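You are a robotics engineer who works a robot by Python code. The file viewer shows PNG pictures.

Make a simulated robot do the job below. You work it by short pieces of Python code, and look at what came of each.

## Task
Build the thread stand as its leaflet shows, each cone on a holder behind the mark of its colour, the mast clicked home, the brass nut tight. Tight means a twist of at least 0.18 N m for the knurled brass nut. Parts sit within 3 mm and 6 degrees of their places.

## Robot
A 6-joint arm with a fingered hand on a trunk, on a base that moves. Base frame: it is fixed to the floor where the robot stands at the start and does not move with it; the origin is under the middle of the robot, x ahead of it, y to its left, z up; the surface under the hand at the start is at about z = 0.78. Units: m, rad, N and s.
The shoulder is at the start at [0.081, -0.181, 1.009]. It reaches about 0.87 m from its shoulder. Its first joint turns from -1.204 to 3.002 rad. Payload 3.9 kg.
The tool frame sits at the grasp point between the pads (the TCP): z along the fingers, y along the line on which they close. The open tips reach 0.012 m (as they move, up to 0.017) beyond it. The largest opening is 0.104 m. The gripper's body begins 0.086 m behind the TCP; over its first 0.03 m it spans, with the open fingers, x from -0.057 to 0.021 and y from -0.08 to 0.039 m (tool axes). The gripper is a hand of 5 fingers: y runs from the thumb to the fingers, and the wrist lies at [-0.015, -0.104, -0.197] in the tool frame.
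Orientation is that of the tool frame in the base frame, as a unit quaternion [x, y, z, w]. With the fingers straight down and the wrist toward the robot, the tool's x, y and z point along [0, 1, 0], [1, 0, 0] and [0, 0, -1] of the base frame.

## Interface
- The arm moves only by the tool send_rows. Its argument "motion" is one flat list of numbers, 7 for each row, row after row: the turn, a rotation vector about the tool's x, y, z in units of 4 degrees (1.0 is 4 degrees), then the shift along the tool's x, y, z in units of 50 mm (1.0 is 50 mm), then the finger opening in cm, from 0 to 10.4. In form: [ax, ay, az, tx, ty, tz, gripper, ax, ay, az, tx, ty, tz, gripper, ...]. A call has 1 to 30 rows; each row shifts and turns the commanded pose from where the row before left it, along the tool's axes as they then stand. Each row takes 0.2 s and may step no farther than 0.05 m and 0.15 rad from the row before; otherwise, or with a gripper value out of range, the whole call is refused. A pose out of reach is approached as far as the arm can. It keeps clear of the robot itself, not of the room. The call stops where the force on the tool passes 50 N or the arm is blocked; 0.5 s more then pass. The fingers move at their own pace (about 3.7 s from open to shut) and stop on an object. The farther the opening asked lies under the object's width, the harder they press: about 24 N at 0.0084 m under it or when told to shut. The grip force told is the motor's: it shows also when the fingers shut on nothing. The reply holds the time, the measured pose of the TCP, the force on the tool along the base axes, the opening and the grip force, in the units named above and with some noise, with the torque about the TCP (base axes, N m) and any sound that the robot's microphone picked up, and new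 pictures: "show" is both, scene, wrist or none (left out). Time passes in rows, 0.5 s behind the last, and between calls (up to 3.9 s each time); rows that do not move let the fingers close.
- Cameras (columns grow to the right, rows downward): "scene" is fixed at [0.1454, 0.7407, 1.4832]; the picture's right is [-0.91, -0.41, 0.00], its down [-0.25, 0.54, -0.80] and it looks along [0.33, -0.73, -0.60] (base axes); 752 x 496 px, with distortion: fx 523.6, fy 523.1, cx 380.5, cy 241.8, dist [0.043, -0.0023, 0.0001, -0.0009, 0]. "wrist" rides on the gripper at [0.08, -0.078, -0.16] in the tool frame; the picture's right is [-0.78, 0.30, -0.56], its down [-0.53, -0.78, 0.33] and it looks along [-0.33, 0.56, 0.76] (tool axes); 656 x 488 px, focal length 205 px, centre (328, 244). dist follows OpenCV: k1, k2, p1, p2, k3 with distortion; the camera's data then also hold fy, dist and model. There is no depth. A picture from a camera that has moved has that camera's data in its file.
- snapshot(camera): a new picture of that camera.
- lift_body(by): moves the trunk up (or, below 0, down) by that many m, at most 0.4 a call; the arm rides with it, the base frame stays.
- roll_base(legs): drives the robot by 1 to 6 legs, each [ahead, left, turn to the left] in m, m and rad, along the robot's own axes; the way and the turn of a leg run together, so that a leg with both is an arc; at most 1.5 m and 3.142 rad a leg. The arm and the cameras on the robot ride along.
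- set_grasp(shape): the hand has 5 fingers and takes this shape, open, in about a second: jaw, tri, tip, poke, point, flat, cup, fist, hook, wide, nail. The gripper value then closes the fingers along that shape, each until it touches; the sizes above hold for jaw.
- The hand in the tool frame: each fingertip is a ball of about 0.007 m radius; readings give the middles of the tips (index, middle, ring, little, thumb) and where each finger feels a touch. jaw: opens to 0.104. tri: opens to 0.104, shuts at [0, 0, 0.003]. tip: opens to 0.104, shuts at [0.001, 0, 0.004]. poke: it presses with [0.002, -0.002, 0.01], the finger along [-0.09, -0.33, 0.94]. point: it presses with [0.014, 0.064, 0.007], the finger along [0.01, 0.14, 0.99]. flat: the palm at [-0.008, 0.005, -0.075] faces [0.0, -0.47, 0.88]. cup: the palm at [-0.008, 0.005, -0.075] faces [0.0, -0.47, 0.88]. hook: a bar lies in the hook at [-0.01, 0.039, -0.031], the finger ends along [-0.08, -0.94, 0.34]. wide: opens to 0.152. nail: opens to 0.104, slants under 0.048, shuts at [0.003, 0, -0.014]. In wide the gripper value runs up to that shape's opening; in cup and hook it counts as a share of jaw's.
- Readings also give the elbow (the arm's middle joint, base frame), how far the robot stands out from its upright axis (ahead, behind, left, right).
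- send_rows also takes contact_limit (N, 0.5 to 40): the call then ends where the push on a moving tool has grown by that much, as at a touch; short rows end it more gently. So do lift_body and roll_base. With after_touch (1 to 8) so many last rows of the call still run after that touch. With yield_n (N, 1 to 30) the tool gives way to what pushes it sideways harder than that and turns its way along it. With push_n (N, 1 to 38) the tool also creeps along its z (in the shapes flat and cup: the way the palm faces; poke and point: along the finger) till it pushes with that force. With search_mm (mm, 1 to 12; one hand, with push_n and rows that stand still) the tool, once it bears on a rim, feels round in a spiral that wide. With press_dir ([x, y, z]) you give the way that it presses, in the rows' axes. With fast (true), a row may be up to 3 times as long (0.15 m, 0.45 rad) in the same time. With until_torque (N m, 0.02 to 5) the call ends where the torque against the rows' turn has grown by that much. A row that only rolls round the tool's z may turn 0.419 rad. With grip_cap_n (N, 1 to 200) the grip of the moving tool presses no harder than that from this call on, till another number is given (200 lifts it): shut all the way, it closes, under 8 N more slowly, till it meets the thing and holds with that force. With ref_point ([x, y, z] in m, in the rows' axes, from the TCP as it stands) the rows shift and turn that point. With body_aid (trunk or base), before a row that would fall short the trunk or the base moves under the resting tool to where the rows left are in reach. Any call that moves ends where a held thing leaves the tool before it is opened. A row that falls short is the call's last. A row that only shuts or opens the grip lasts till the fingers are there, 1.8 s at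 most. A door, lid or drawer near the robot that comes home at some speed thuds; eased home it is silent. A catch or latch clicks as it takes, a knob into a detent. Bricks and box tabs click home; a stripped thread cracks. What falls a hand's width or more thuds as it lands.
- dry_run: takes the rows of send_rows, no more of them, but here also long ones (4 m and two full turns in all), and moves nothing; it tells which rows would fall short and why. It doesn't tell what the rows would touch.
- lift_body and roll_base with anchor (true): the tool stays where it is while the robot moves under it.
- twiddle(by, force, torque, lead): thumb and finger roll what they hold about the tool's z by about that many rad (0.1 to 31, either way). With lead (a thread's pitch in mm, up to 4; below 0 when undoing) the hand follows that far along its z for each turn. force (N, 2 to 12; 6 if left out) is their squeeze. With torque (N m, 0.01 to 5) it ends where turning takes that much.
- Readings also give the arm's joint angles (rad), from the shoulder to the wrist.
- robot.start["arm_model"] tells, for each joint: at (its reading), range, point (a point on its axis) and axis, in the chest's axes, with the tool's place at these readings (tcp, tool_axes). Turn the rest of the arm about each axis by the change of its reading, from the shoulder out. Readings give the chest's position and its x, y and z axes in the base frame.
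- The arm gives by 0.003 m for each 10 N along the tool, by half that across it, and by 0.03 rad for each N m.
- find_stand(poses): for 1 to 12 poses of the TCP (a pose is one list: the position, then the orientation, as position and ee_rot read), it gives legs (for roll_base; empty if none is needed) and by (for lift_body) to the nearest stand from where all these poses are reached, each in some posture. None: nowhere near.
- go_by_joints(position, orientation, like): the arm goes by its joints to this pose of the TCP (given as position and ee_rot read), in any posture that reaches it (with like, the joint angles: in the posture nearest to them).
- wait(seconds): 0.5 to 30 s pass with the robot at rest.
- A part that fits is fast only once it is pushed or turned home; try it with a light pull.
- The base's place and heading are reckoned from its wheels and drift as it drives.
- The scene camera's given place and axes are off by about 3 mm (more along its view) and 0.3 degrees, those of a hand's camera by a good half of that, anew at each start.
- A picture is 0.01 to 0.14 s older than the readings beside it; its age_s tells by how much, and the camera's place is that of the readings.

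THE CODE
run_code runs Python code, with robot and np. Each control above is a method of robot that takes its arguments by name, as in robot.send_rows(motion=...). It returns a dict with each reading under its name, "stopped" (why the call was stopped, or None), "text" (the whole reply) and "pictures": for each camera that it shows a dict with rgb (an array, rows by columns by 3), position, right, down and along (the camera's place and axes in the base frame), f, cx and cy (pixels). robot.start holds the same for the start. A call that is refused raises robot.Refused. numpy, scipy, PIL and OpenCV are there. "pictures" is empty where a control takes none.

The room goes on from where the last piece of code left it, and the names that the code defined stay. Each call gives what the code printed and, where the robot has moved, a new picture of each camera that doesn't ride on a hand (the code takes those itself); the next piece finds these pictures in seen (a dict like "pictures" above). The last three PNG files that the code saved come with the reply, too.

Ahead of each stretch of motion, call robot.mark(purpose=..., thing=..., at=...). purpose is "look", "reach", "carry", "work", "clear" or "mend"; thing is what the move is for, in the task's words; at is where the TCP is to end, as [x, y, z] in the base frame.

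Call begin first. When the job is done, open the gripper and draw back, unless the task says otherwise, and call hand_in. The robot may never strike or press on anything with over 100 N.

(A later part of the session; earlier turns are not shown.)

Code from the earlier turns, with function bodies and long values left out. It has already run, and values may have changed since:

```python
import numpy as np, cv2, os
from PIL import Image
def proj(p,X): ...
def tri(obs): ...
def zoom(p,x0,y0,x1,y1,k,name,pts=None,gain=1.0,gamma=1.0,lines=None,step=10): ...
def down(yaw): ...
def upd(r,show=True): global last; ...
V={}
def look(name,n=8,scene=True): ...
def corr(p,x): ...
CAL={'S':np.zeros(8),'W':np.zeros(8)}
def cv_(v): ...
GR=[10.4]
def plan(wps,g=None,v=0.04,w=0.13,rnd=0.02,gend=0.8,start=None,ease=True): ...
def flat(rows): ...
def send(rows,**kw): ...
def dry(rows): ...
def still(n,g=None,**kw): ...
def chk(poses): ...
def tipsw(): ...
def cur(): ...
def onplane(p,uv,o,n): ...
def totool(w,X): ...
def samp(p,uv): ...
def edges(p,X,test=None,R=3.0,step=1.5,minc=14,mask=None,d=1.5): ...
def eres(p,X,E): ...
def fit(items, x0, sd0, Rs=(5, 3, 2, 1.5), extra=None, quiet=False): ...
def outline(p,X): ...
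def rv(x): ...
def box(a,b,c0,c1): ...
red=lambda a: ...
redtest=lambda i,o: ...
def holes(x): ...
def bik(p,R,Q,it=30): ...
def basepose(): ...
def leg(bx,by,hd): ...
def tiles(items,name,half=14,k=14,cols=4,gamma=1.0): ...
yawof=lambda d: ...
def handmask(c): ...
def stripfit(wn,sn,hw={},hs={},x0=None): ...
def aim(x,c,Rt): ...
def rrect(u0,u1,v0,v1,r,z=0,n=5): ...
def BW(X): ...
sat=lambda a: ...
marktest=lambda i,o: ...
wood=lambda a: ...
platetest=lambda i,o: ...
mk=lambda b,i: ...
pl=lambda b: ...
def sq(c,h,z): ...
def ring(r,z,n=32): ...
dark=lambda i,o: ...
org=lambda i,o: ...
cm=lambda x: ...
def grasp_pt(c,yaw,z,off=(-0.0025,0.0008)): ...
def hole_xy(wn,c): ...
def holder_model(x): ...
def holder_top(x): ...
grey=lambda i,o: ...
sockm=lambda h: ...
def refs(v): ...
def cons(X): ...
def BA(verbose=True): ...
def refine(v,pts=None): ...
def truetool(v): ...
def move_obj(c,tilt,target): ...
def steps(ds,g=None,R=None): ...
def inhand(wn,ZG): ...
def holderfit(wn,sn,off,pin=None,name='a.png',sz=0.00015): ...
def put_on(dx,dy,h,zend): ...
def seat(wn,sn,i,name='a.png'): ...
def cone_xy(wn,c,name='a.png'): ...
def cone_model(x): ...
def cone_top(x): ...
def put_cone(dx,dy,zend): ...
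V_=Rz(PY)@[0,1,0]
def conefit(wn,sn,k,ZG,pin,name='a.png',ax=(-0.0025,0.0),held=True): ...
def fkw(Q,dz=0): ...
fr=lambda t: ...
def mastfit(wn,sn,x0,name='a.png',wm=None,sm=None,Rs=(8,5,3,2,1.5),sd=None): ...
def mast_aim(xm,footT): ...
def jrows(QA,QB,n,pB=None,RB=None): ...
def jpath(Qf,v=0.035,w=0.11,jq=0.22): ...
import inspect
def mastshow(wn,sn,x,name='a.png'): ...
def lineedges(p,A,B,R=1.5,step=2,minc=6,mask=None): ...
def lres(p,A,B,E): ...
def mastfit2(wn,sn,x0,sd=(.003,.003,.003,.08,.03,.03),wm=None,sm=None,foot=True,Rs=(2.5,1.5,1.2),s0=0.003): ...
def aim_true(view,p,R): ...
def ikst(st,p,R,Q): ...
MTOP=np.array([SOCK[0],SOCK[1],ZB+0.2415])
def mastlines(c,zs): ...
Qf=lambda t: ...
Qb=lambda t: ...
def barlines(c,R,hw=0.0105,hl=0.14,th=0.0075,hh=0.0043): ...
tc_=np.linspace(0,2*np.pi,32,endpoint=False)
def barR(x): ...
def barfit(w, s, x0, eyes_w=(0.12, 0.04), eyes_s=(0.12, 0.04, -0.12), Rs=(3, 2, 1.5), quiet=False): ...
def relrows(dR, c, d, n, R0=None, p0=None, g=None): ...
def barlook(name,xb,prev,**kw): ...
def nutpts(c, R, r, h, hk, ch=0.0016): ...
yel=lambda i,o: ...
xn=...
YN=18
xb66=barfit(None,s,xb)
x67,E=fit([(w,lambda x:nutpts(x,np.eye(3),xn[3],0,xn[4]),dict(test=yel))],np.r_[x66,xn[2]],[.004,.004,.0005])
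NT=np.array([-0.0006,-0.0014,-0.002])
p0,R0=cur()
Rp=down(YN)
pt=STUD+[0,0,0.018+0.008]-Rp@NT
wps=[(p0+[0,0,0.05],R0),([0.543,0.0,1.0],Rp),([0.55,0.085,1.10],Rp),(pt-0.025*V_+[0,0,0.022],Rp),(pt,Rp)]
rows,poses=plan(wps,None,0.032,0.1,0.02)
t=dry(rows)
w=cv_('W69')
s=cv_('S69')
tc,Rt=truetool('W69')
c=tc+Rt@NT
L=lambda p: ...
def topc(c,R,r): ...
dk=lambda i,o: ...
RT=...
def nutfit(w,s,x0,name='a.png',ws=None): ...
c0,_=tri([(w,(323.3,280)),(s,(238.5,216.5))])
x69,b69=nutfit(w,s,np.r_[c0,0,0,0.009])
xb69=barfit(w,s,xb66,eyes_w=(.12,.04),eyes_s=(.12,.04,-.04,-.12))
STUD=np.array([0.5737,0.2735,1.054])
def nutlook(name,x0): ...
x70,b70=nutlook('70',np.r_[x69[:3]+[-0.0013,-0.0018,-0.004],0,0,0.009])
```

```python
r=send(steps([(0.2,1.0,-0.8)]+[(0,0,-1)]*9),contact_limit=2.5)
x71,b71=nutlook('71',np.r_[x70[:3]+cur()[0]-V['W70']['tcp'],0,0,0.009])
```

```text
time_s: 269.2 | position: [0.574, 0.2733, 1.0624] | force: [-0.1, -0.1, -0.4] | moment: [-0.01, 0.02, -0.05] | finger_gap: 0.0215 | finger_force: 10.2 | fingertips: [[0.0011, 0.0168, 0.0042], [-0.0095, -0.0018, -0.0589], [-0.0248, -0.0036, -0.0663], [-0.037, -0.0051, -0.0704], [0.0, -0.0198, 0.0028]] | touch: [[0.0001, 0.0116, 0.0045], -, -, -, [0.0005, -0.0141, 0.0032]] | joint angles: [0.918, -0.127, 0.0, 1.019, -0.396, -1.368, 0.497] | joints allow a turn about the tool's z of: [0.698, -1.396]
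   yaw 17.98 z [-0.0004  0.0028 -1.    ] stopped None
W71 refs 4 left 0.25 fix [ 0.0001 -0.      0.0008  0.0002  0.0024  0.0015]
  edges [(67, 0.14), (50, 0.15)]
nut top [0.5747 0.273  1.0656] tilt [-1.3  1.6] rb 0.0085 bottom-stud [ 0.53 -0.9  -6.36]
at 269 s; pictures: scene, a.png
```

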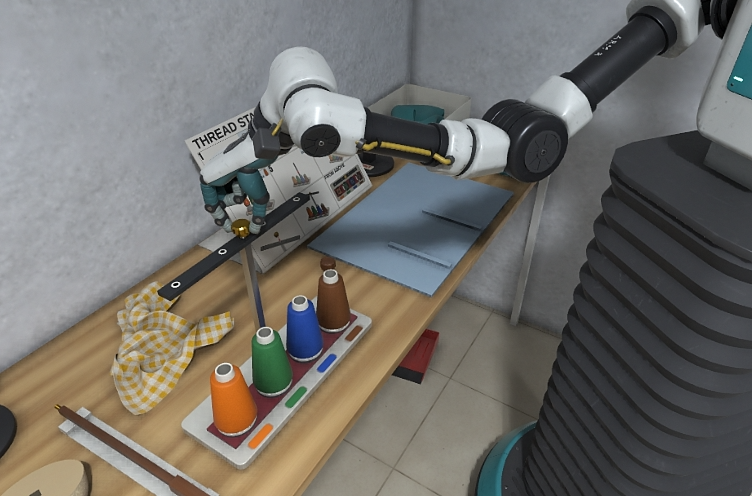

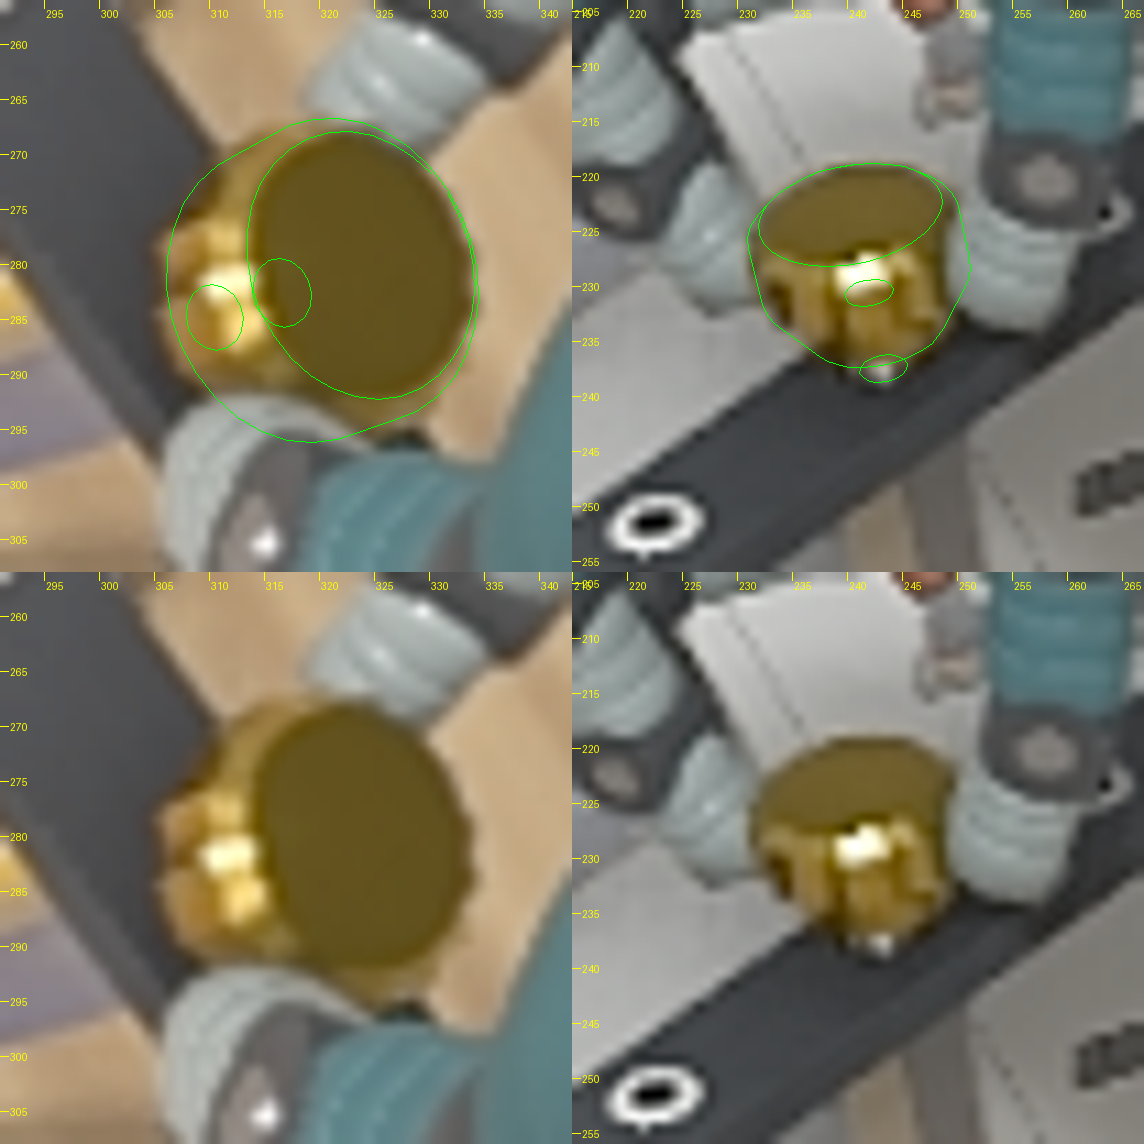

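```python
r=send(steps([(-0.4,0.2,-0.8)]+[(0,0,-0.8)]*6),contact_limit=2.5)
x72,b72=nutlook('72',np.r_[x71[:3]+cur()[0]-V['W71']['tcp'],0,0,0.009]);print(r['text'])
```

```text
time_s: 270.6 | position: [0.5743, 0.2728, 1.0605] | force: [1.6, -0.5, -1.3] | moment: [0.02, -0.08, -0.01] | finger_gap: 0.0207 | finger_force: 10.1 | fingertips: [[0.0016, 0.0162, 0.0041], [-0.0095, -0.0018, -0.0589], [-0.0248, -0.0036, -0.0663], [-0.037, -0.0051, -0.0704], [0.0003, -0.0188, 0.0035]] | touch: [[-0.0005, 0.0111, 0.0045], -, -, -, [0.0018, -0.0143, 0.0029]] | joint angles: [0.913, -0.127, 0.0, 1.021, -0.4, -1.365, 0.499] | joints allow a turn about the tool's z of: [0.698, -1.396] | stopped in row 4: the force on the tool changed by as much as was asked; the commanded pose now lies on the row's line, as far along as the tool got
   yaw 17.98 z [ 0.  0. -1.] stopped stopped in row 4: the force on the tool changed by as much as was asked; the commanded pose now lies on the row's line, as far along as the tool got
W72 refs 4 left 0.31 fix [ 0.0006  0.0006  0.001  -0.0017  0.0042  0.0004]
  edges [(64, 0.17), (51, 0.15)]
nut top [0.5747 0.2725 1.0629] tilt [1.7 0.4] rb 0.0088 bottom-stud [ 0.92 -0.45 -9.13]
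time_s: 270.6
position: [0.5743, 0.2728, 1.0605]
ee_rot: [0.588, 0.809, 0.0, 0.0]
force: [1.6, -0.5, -1.3]
moment: [0.02, -0.08, -0.01]
finger_gap: 0.0207
finger_force: 10.1
shape: tip
fingertips: [[0.0016, 0.0162, 0.0041], [-0.0095, -0.0018, -0.0589], [-0.0248, -0.0036, -0.0663], [-0.037, -0.0051, -0.0704], [0.0003, -0.0188, 0.0035]]
touch: [[-0.0005, 0.0111, 0.0045], -, -, -, [0.0018, -0.0143, 0.0029]]
joint angles: [0.913, -0.127, 0.0, 1.021, -0.4, -1.365, 0.499]
elbow: [0.2436, 0.049, 1.1637]
joints allow a turn about the tool's z of: [0.698, -1.396]
trunk travel left (down, up): [-0.443, 0.014]
robot x, y, heading: [-0.0609, -0.0521, 0.769]
stands out: [0.725, 0.292, 0.284, 0.285]
chest position: [-0.0788, -0.0715, 1.3397]
chest axes: [[0.7184, 0.6956, -0.0033], [-0.6956, 0.7184, 0.0022], [0.0039, 0.0008, 1.0]]
stopped in row 4: the force on the tool changed by as much as was asked; the commanded pose now lies on the row's line, as far along as the tool got
at 271 s; pictures: scene, a.png
```

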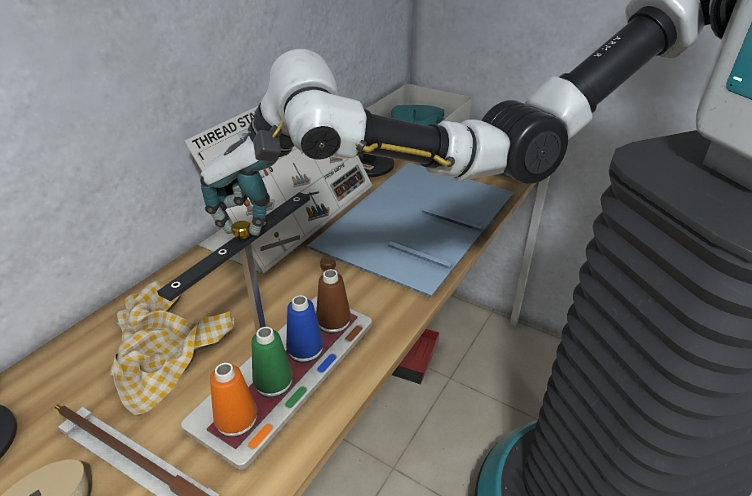

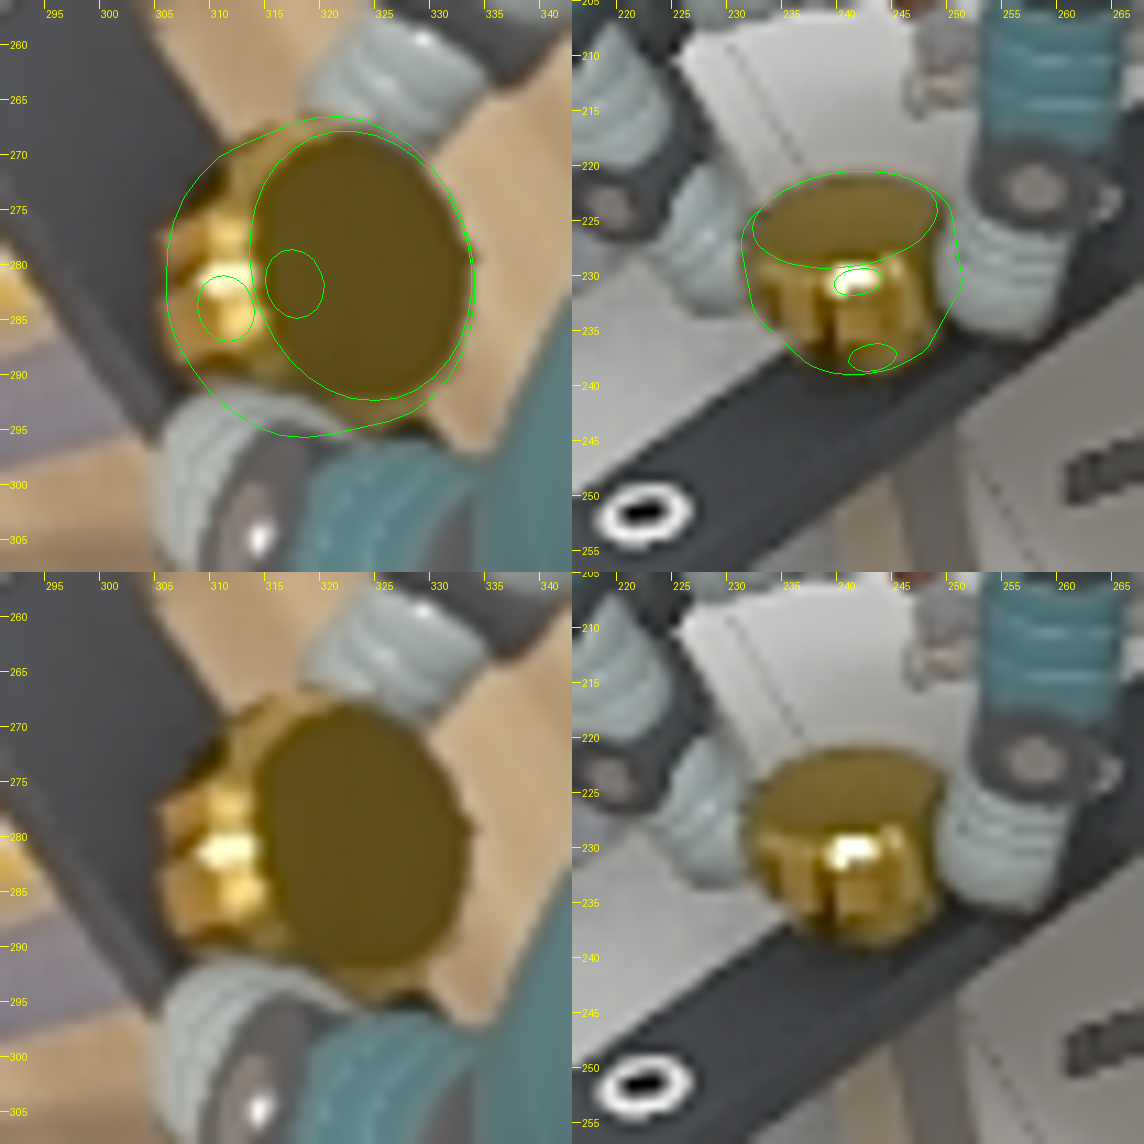

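```python
robot.mark(purpose="work",thing="brass nut",at=[0.5743,0.2728,1.058])
r=upd(robot.twiddle(by=19,force=7,torque=0.25,lead=1.0),False);print(r['text']);GR[0]=r['finger_gap']*100
x73,b73=nutlook('73',np.r_[x72[:3]-[0,0,0.002],0,0,0.009])
```

```text
time_s: 322.1
position: [0.5738, 0.2745, 1.0594]
ee_rot: [0.588, 0.809, -0.001, 0.0]
force: [-0.3, 0.4, -0.2]
moment: [-0.02, -0.01, 0.01]
finger_gap: 0.0285
finger_force: 0.2
shape: tip
fingertips: [[0.0064, 0.02, 0.0043], [-0.009, -0.0031, -0.0526], [-0.0256, -0.0048, -0.0594], [-0.0368, -0.0059, -0.0654], [-0.0048, -0.0219, 0.0024]]
joint angles: [0.911, -0.127, 0.0, 1.014, -0.398, -1.358, 0.503]
elbow: [0.2436, 0.049, 1.1637]
trunk travel left (down, up): [-0.443, 0.014]
robot x, y, heading: [-0.0609, -0.0521, 0.769]
stands out: [0.73, 0.292, 0.284, 0.284]
chest position: [-0.0796, -0.0723, 1.3391]
chest axes: [[0.7184, 0.6956, -0.0029], [-0.6956, 0.7184, 0.0017], [0.0032, 0.0008, 1.0]]
fingers rolled: 18.989
strokes: 26
W73 refs 4 left 0.32 fix [-0.0002 -0.0001  0.0007 -0.0003  0.0017  0.0028]
  edges [(70, 0.13), (51, 0.14)]
nut top [0.5751 0.2721 1.0594] tilt [0.6 1.3] rb 0.0017 bottom-stud [  0.99  -1.21 -12.59]
at 322 s; pictures: scene, a.png
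```

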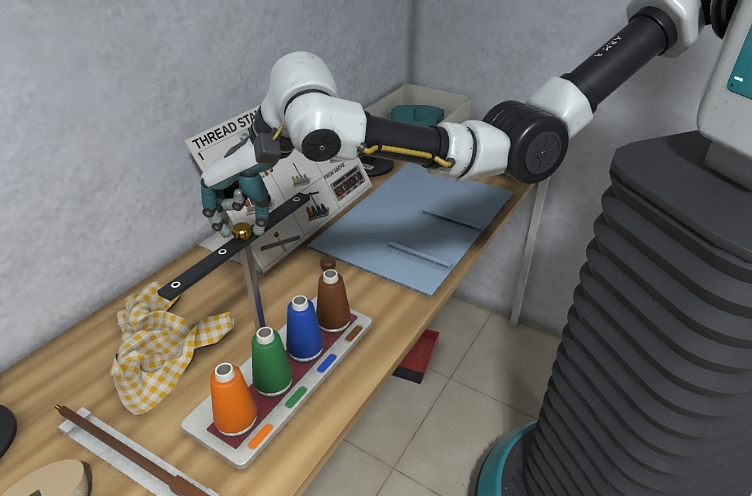

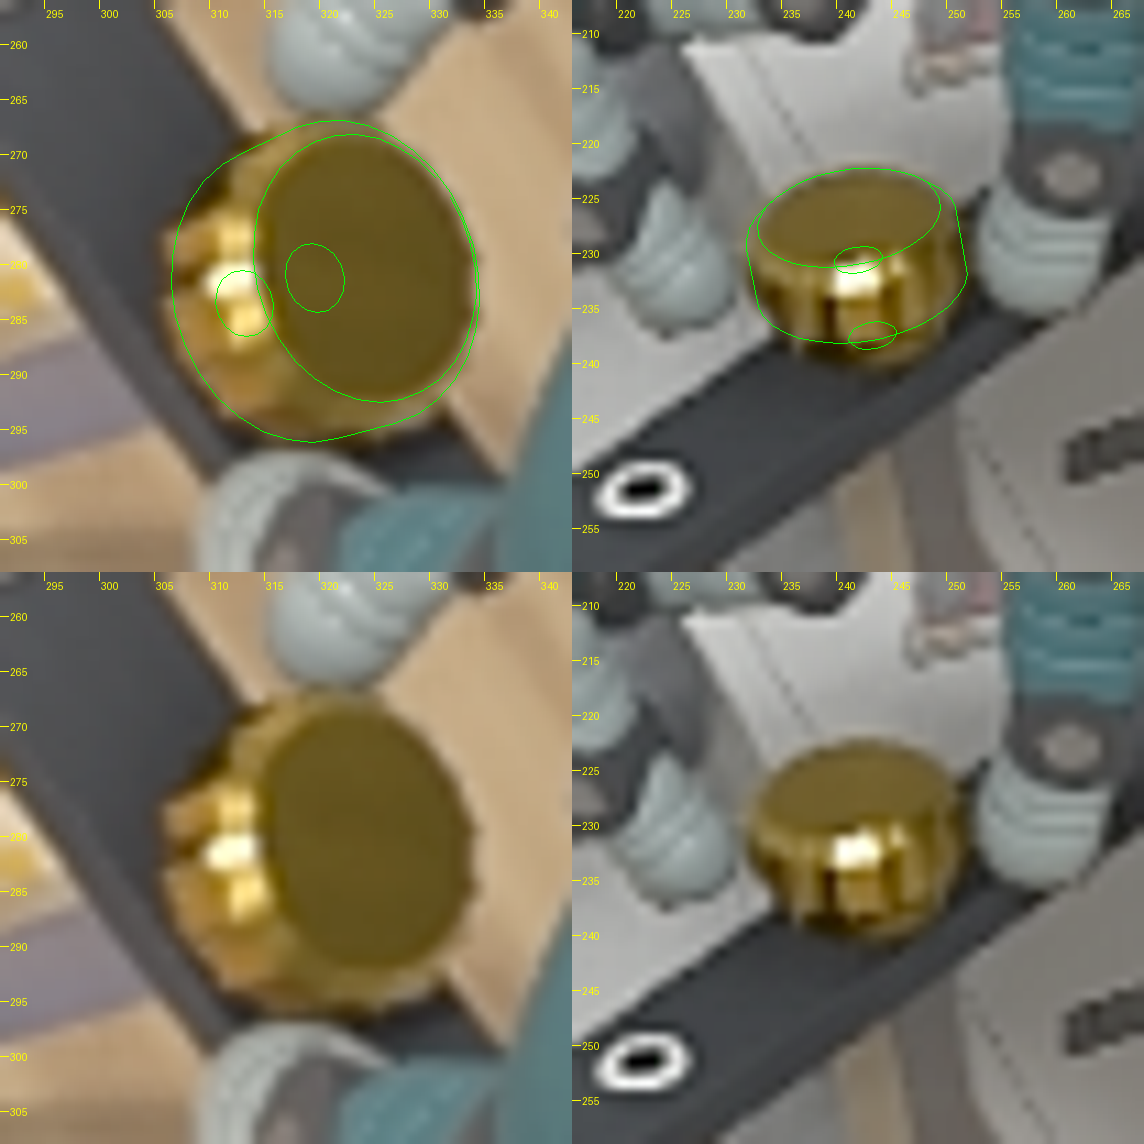

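```python
r=upd(robot.twiddle(by=7,force=8,torque=0.25,lead=1.0),False);print(r['text']);GR[0]=r['finger_gap']*100
x74,b74=nutlook('74',np.r_[x73[:3],0,0,0.009])
```

```text
time_s: 356.6
position: [0.5753, 0.2717, 1.0586]
ee_rot: [0.576, 0.818, 0.001, -0.002]
force: [0.0, -0.6, -0.3]
mean force: [0.36, -1.52, -0.06]
moment: [0.01, 0.01, 0.01]
finger_gap: 0.0337
finger_force: 0.0
shape: tip
fingertips: [[0.0002, 0.023, 0.0046], [-0.0091, -0.0043, -0.0509], [-0.025, -0.0069, -0.0575], [-0.0374, -0.0079, -0.066], [-0.0012, -0.0235, 0.0027]]
joint angles: [0.908, -0.117, 0.0, 1.025, -0.368, -1.354, 0.468]
elbow: [0.248, 0.0481, 1.1607]
trunk travel left (down, up): [-0.443, 0.014]
robot x, y, heading: [-0.0609, -0.052, 0.769]
stands out: [0.73, 0.292, 0.284, 0.284]
chest position: [-0.0796, -0.0723, 1.3391]
chest axes: [[0.7184, 0.6957, -0.0029], [-0.6957, 0.7184, 0.0017], [0.0033, 0.0007, 1.0]]
fingers rolled: 6.999
strokes: 10
W74 refs 4 left 0.34 fix [-0.0001  0.      0.0007 -0.0009  0.0017  0.0027]
  edges [(69, 0.12), (55, 0.19)]
nut top [0.5755 0.2718 1.0582] tilt [0.8 1.1] rb 0.0017 bottom-stud [  1.45  -1.41 -13.81]
at 357 s; pictures: scene, a.png
```

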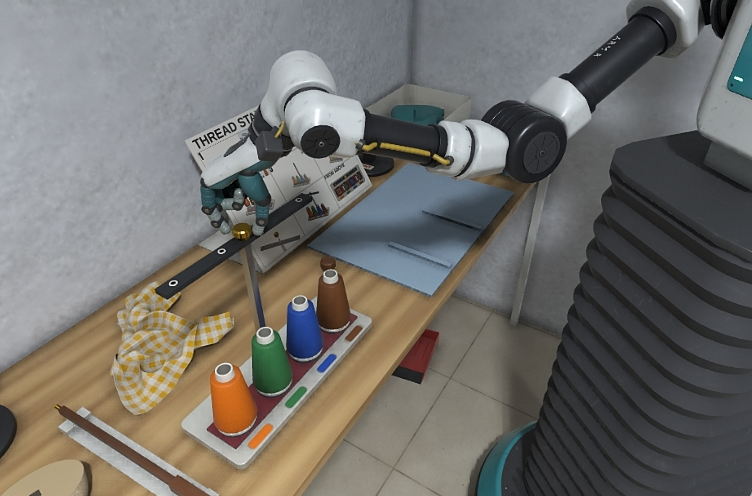

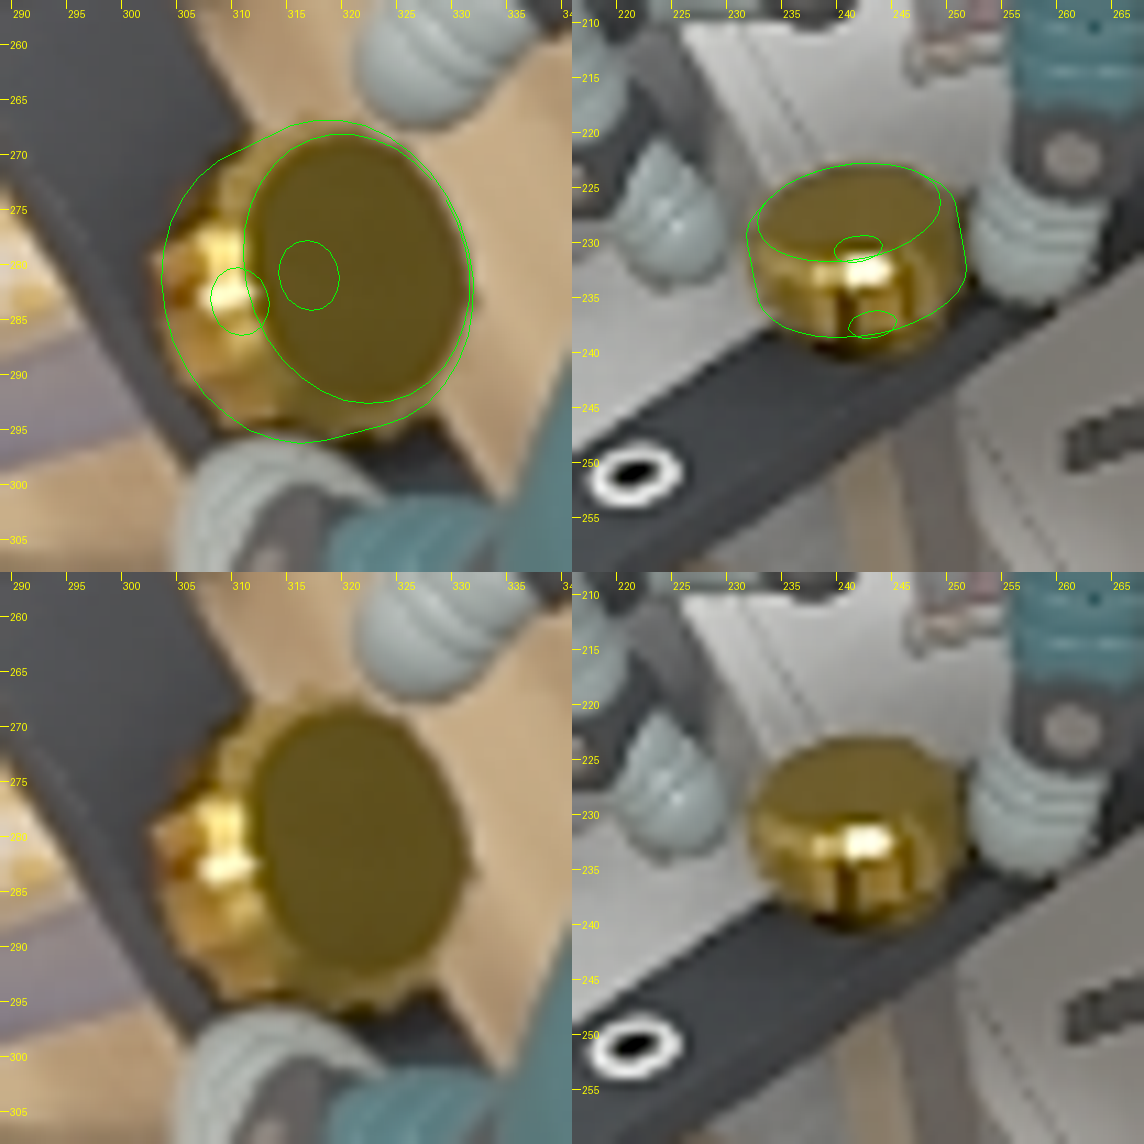

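```python
print(r['stopped'],[k for k in r])
def nut_in_tool(k,z=-0.002):
    p=corr(V[k],CAL['W']);R=V[k]['R'];tcp=V[k]['position']-R@np.array([0.08,-0.078,-0.16])
    x,E=fit([(p,lambda x:tcp+topc(np.r_[x[:3]],np.eye(3),RT)@R.T,dict(test=lambda i,o:dk(i,o)&(i[...,0]>i[...,2]+20)&(i[...,2]<35),step=1,minc=10,d=1.25))],[0,-0.001,z],[.003,.003,.003],Rs=(4,2.5,1.5),quiet=True);return x,totool(V[k],tcp)
for k in ('W67','W68','W69','W70','W71','W72','W73','W74'): print(k,*nut_in_tool(k))
for k in('72','73','74'):
    xb_=barfit(cv_('W'+k),cv_('S'+k),xb69,eyes_w=(.12,.04),eyes_s=(.12,.04,-.12),Rs=(5,3,2,1.5),quiet=True)
tiles([(cv_('S'+k),(242,232)) for k in('71','72','73','74')],'a.png',half=14,k=13,gamma=0.6)
```

```text
None ['stopped', 'text', 'time_s', 'position', 'ee_rot', 'force', 'mean force', 'moment', 'finger_gap', 'finger_force', 'shape', 'fingertips', 'joint angles', 'elbow', 'trunk travel left (down, up)', 'robot x, y, heading', 'stands out', 'chest position', 'chest axes', 'fingers rolled', 'strokes', 'pictures']
W67 [-0.0008 -0.0005  0.0014] [-0.0008  0.0005  0.0004]
W68 [-0.0004  0.0007 -0.0009] [-0.0015 -0.0001  0.0008]
W69 [ 0.0001  0.0007 -0.0006] [0.0017 0.0004 0.0011]
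W70 [ 0.0003  0.0005 -0.0009] [-0.0006  0.002   0.    ]
W71 [ 0.0001 -0.0002 -0.0026] [-0.0002  0.0003 -0.0006]
W72 [ 0.0002  0.0008 -0.0011] [ 0.0006 -0.0002 -0.0002]
W73 [-0.0009  0.0012 -0.0002] [-0.0024 -0.0003  0.0015]
W74 [ 0.0017 -0.0005 -0.0004] [-0.0018  0.0011  0.0015]
bar [0.5736 0.2736 1.0425] tilt/yaw deg [ 0.14 -0.5   0.73] [0.0057 0.0105 0.1397 0.0078]
bar [0.5741 0.2733 1.0422] tilt/yaw deg [ 0.1  -0.84  0.73] [0.0057 0.0105 0.1398 0.0077]
bar [0.5743 0.2729 1.0421] tilt/yaw deg [-0.02 -0.83 -1.58] [0.0057 0.0105 0.1399 0.0078]
at 357 s; pictures: a.png
```

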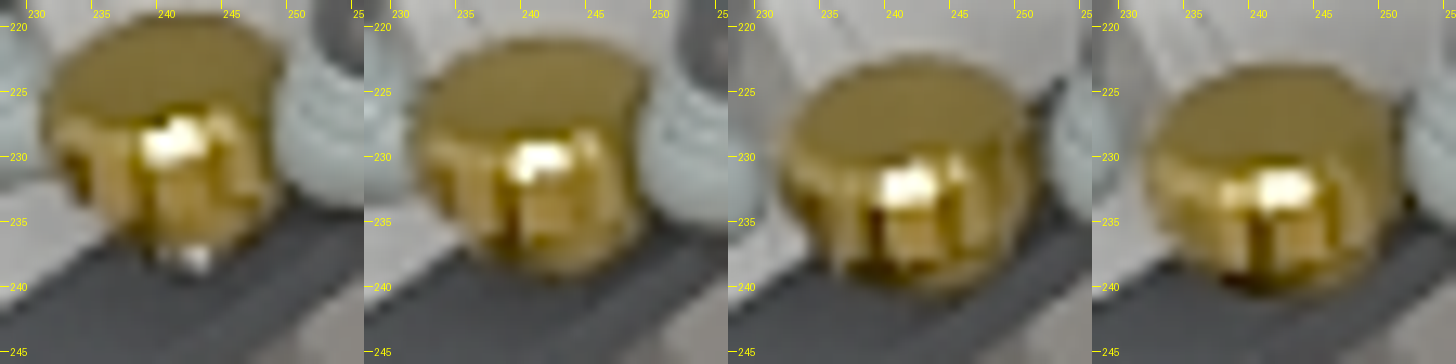

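```python
r=send([[0,0,0,0.0013/0.05,0,0.0003/0.05,3.0],[0,0,0,0,0,0,0.0]],grip_cap_n=24)
W,S=look('75',6)
rows=[[0,0,2.0/4,0,0,0,0.0]]*18
print(dry(rows))
r=send(rows,until_torque=0.25,ref_point=[0.0005,-0.0005,0.0]);print(r['text'])
W,S=look('76',6)
tiles([(cv_(c+k),uv) for c,uv in(('S',(242,232)),('W',(318,282))) for k in('74','75','76')],'a.png',half=24,k=10,gamma=0.6,cols=3)
```

```text
time_s: 358.4 | position: [0.5751, 0.2723, 1.0559] | force: [-0.2, -0.3, 0.7] | moment: [-0.03, 0.01, -0.06] | finger_gap: 0.0186 | finger_force: 24.7 | fingertips: [[0.001, 0.0154, 0.0049], [-0.0073, -0.0043, -0.0533], [-0.0247, -0.0066, -0.0615], [-0.036, -0.0079, -0.0659], [0.001, -0.0186, 0.003]] | touch: [[0.0017, 0.0112, 0.004], -, -, -, [0.0004, -0.0143, 0.0027]] | joint angles: [0.906, -0.119, 0.0, 1.023, -0.374, -1.351, 0.471] | joints allow a turn about the tool's z of: [0.873, -1.396]
   yaw 19.63 z [-0.0021  0.0039 -1.    ] stopped None
every row is in reach
time_s: 362.0 | position: [0.5748, 0.2726, 1.0561] | force: [0.7, -0.6, -0.5] | moment: [0.02, -0.03, 0.24] | finger_gap: 0.0169 | finger_force: 23.8 | fingertips: [[0.0012, 0.0144, 0.0038], [-0.0076, -0.0028, -0.0589], [-0.0252, -0.0042, -0.0663], [-0.0367, -0.0051, -0.0711], [-0.0019, -0.0194, 0.0032]] | touch: [[0.0008, 0.0111, 0.0041], -, -, -, [-0.0013, -0.0154, 0.0028]] | joint angles: [0.981, -0.166, 0.0, 0.826, -0.607, -1.407, 0.908] | joints allow a turn about the tool's z of: [0.349, -1.745] | stopped in row 12: the torque grew by the amount asked; the commanded pose is now the measured one
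   yaw -2.43 z [ 0.0014  0.0014 -1.    ] stopped stopped in row 12: the torque grew by the amount asked; the commanded pose is now the measured one
time_s: 362.0
position: [0.5748, 0.2726, 1.0561]
ee_rot: [0.722, 0.692, 0.001, 0.0]
force: [0.7, -0.6, -0.5]
moment: [0.02, -0.03, 0.24]
finger_gap: 0.0169
finger_force: 23.8
shape: tip
fingertips: [[0.0012, 0.0144, 0.0038], [-0.0076, -0.0028, -0.0589], [-0.0252, -0.0042, -0.0663], [-0.0367, -0.0051, -0.0711], [-0.0019, -0.0194, 0.0032]]
touch: [[0.0008, 0.0111, 0.0041], -, -, -, [-0.0013, -0.0154, 0.0028]]
joint angles: [0.981, -0.166, 0.0, 0.826, -0.607, -1.407, 0.908]
elbow: [0.2374, 0.0681, 1.1841]
joints allow a turn about the tool's z of: [0.349, -1.745]
trunk travel left (down, up): [-0.443, 0.014]
robot x, y, heading: [-0.0609, -0.0521, 0.769]
stands out: [0.724, 0.292, 0.284, 0.284]
chest position: [-0.0792, -0.0725, 1.3391]
chest axes: [[0.7185, 0.6956, -0.003], [-0.6956, 0.7185, 0.002], [0.0035, 0.0007, 1.0]]
stopped in row 12: the torque grew by the amount asked; the commanded pose is now the measured one
at 362 s; pictures: scene, a.png
```

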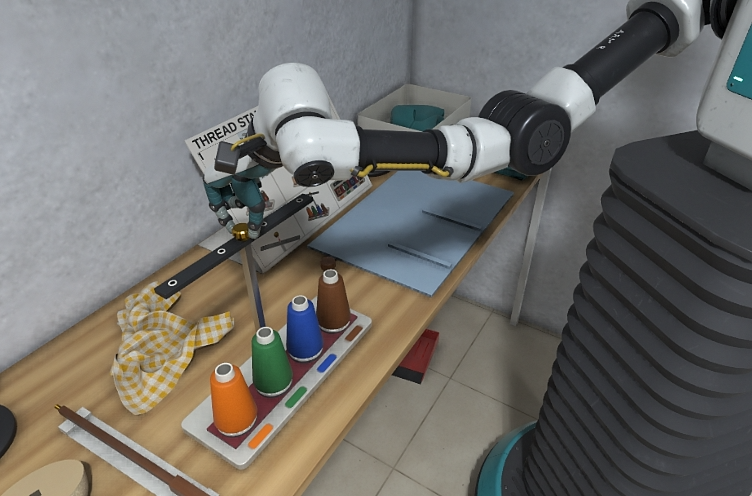

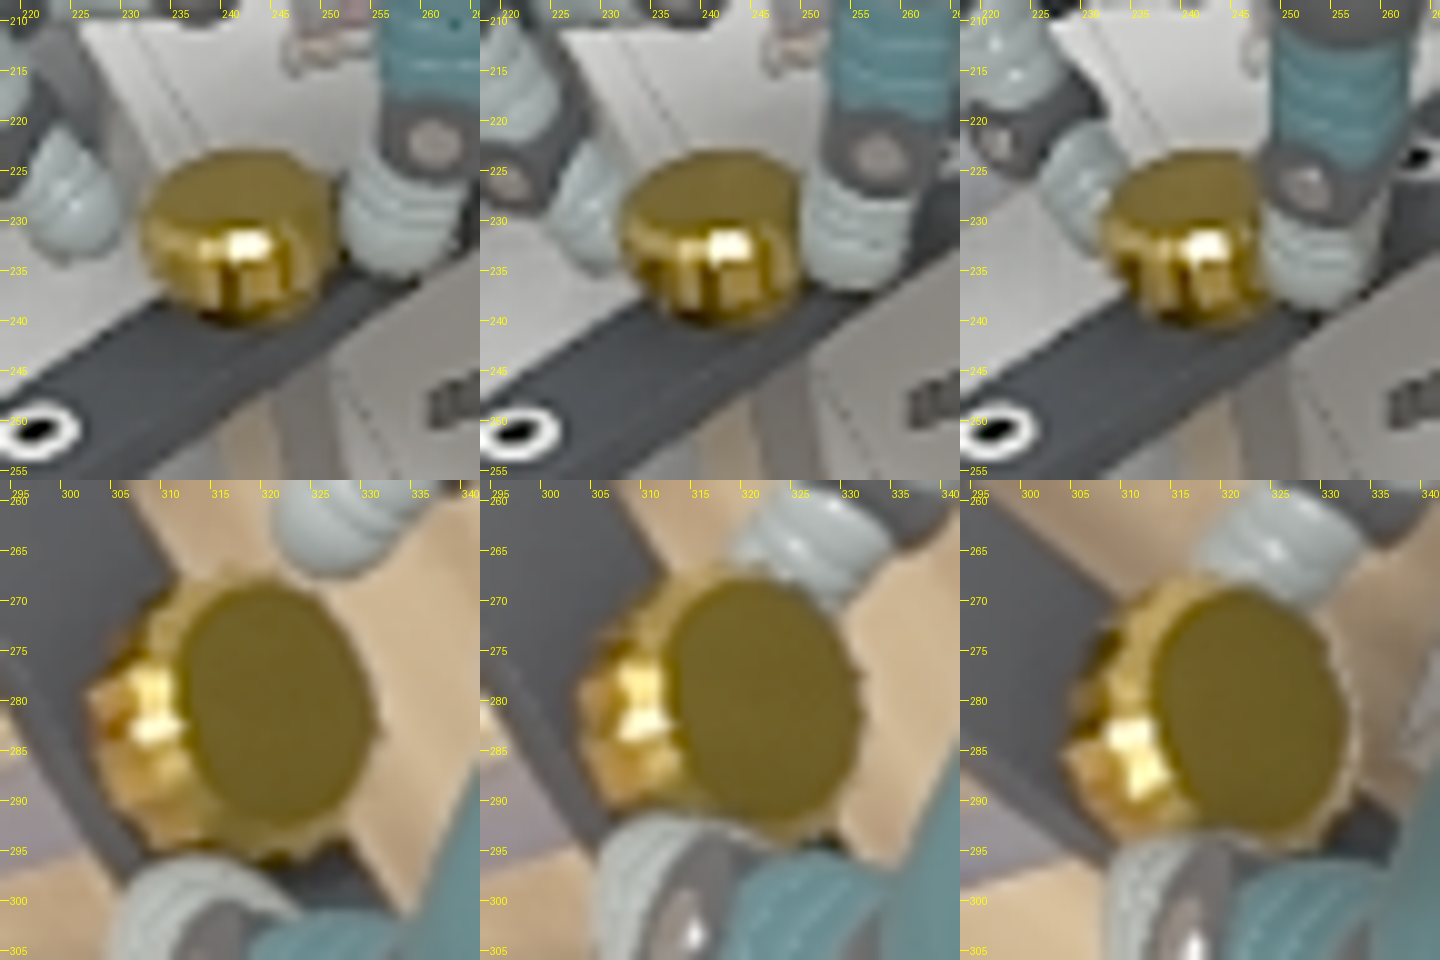

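```python
q=robot.snapshot(camera='wrist');print([k for k in q])
if 'moment' in q:
    M=[robot.snapshot(camera='wrist')['moment'] for i in range(6)]
else:
    M=[]
    for i in range(2):
        q=upd(robot.wait(seconds=0.5),False);M.append(q['moment'])
    print(q['text'])
print(M)
refine('W76');xb76=barfit(cv_('W76'),cv_('S76'),xb_,eyes_w=(.12,.04),eyes_s=(.12,.04,-.12),Rs=(5,3,2,1.5))
```

```text
['stopped', 'text', 'taken', 'pictures']
time_s: 363.1
position: [0.5746, 0.2727, 1.056]
ee_rot: [0.722, 0.692, 0.0, 0.0]
force: [0.7, -2.2, -0.1]
mean force: [0.28, -1.47, 0.43]
moment: [0.0, -0.04, 0.34]
finger_gap: 0.0174
finger_force: 23.7
shape: tip
fingertips: [[0.0009, 0.0152, 0.0035], [-0.0076, -0.0028, -0.0589], [-0.0252, -0.0042, -0.0663], [-0.0367, -0.0051, -0.0711], [0.0014, -0.0203, 0.0024]]
touch: [[-0.0002, 0.0107, 0.0043], -, -, -, [0.002, -0.0151, 0.0022]]
joint angles: [0.983, -0.166, 0.0, 0.822, -0.607, -1.407, 0.906]
elbow: [0.2374, 0.0681, 1.1841]
trunk travel left (down, up): [-0.443, 0.014]
robot x, y, heading: [-0.0609, -0.0521, 0.769]
stands out: [0.724, 0.292, 0.284, 0.284]
chest position: [-0.0795, -0.0725, 1.3391]
chest axes: [[0.7183, 0.6957, -0.0029], [-0.6957, 0.7184, 0.0019], [0.0034, 0.0006, 1.0]]
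[[0.04, -0.05, 0.24], [0.0, -0.04, 0.34]]
W76 refs 4 left 0.22 fix [ 0.0001 -0.0002  0.0005 -0.0005  0.0023  0.0025]
  edges [(45, 0.1), (37, 0.07), (187, 0.07), (24, 0.52), (21, 0.48), (15, 0.24), (149, 0.08)]
bar [0.5734 0.273  1.0421] tilt/yaw deg [ 0.31 -0.38 -2.15] [0.0056 0.0107 0.1403 0.0073]
at 363 s; pictures: scene
```

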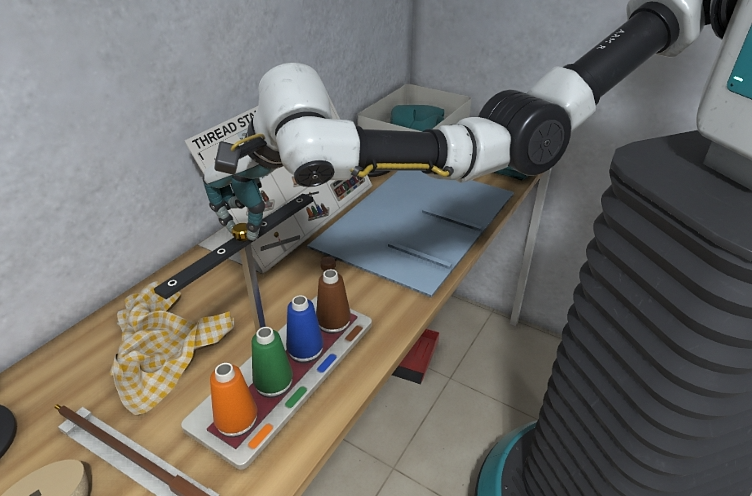

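```python
p0,R0=cur();pe=np.array([0.46,0.17,1.14])
robot.mark(purpose="clear",thing="brass nut",at=[float(v) for v in pe])
rows0=[[0]*6+[g] for g in (2.4,3.0,3.6,4.2,4.6)]
GR[0]=4.6
rows,poses=plan([(p0+[-0.002,0,0.05],R0),(pe,down(8))],6.0,0.025,0.08,0.015)
t=dry(rows0+rows);print(t,chk(poses));assert 'every row' in t
r=send(rows0+rows)
W,S=look('77',12);refine('W77');w=cv_('W77');s=cv_('S77')
xb77=barfit(w,s,xb76,eyes_w=(.12,.04,-.04),eyes_s=(.12,.04,-.04),Rs=(5,3,2,1.5))
Image.fromarray(V['W77']['rgb'].astype(np.uint8)).resize((1312,976),Image.BICUBIC).save('b.png')
zoom(s,130,170,400,480,4,'a.png',step=50)
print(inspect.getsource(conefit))
```

```text
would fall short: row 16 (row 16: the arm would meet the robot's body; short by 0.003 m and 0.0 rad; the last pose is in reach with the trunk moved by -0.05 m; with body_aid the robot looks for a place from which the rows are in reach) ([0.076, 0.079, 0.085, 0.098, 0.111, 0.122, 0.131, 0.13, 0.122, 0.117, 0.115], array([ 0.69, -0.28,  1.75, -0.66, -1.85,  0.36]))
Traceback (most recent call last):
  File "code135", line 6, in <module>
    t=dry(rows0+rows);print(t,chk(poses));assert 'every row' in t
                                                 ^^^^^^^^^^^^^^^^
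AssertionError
at 363 s; pictures: scene
```

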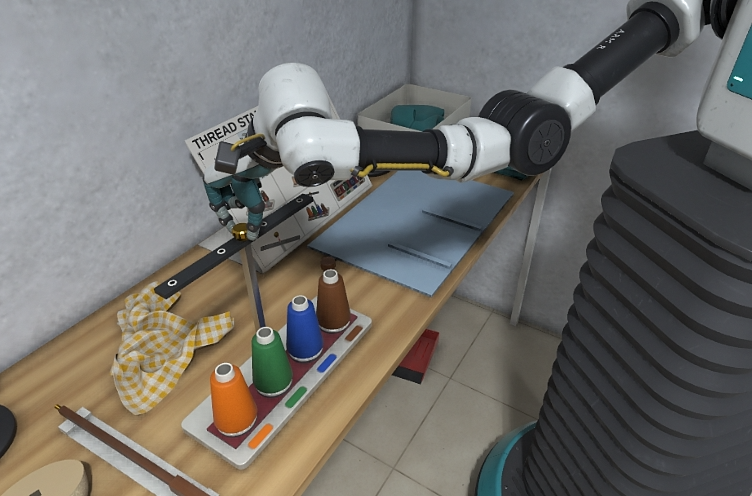

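```python
pe=np.array([0.48,0.12,1.135])
robot.mark(purpose="clear",thing="brass nut",at=[float(v) for v in pe])
GR[0]=4.6
rows,poses=plan([(p0+[-0.002,0,0.05],R0),(pe,down(20))],6.0,0.025,0.08,0.015)
t=dry(rows0+rows);print(t,chk(poses));assert 'every row' in t
r=send(rows0+rows)
W,S=look('77',12);refine('W77');w=cv_('W77');s=cv_('S77')
Image.fromarray(V['W77']['rgb'].astype(np.uint8)).resize((1312,976),Image.BICUBIC).save('b.png')
zoom(s,130,170,400,480,4,'a.png',step=50)
xb77=barfit(w,s,xb76,eyes_w=(.12,.04,-.04),eyes_s=(.12,.04,-.04),Rs=(5,3,2,1.5))
```

```text
every row is in reach ([0.076, 0.079, 0.085, 0.099, 0.114, 0.126, 0.134, 0.127, 0.117, 0.106, 0.098, 0.096], array([ 0.62, -0.06,  1.93, -0.33, -1.93,  0.22]))
time_s: 368.2 | position: [0.4797, 0.119, 1.1359] | force: [-0.8, -0.3, 0.7] | moment: [-0.04, -0.03, -0.01] | finger_gap: 0.0601 | finger_force: 0.1 | fingertips: [[0.0002, 0.0359, 0.0036], [-0.009, -0.0039, -0.0468], [-0.0246, -0.0063, -0.0562], [-0.0365, -0.0076, -0.0636], [0.0, -0.0364, 0.0029]] | joint angles: [0.627, -0.068, 0.0, 1.932, -0.342, -1.936, 0.218] | joints allow a turn about the tool's z of: [0.873, -1.571]
   yaw 19.95 z [-0.0016  0.0011 -1.    ] stopped None
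W77 refs 4 left 0.29 fix [ 0.0005 -0.0002  0.0008 -0.0005  0.0047  0.0021]
  edges [(26, 0.2), (25, 0.14), (24, 0.16), (140, 0.11), (26, 0.17), (23, 0.23), (21, 0.33), (150, 0.09)]
bar [0.574  0.2735 1.0424] tilt/yaw deg [ 0.17 -1.91 -1.48] [0.0059 0.0102 0.1397 0.0079]
at 368 s; pictures: scene, b.png, a.png
```

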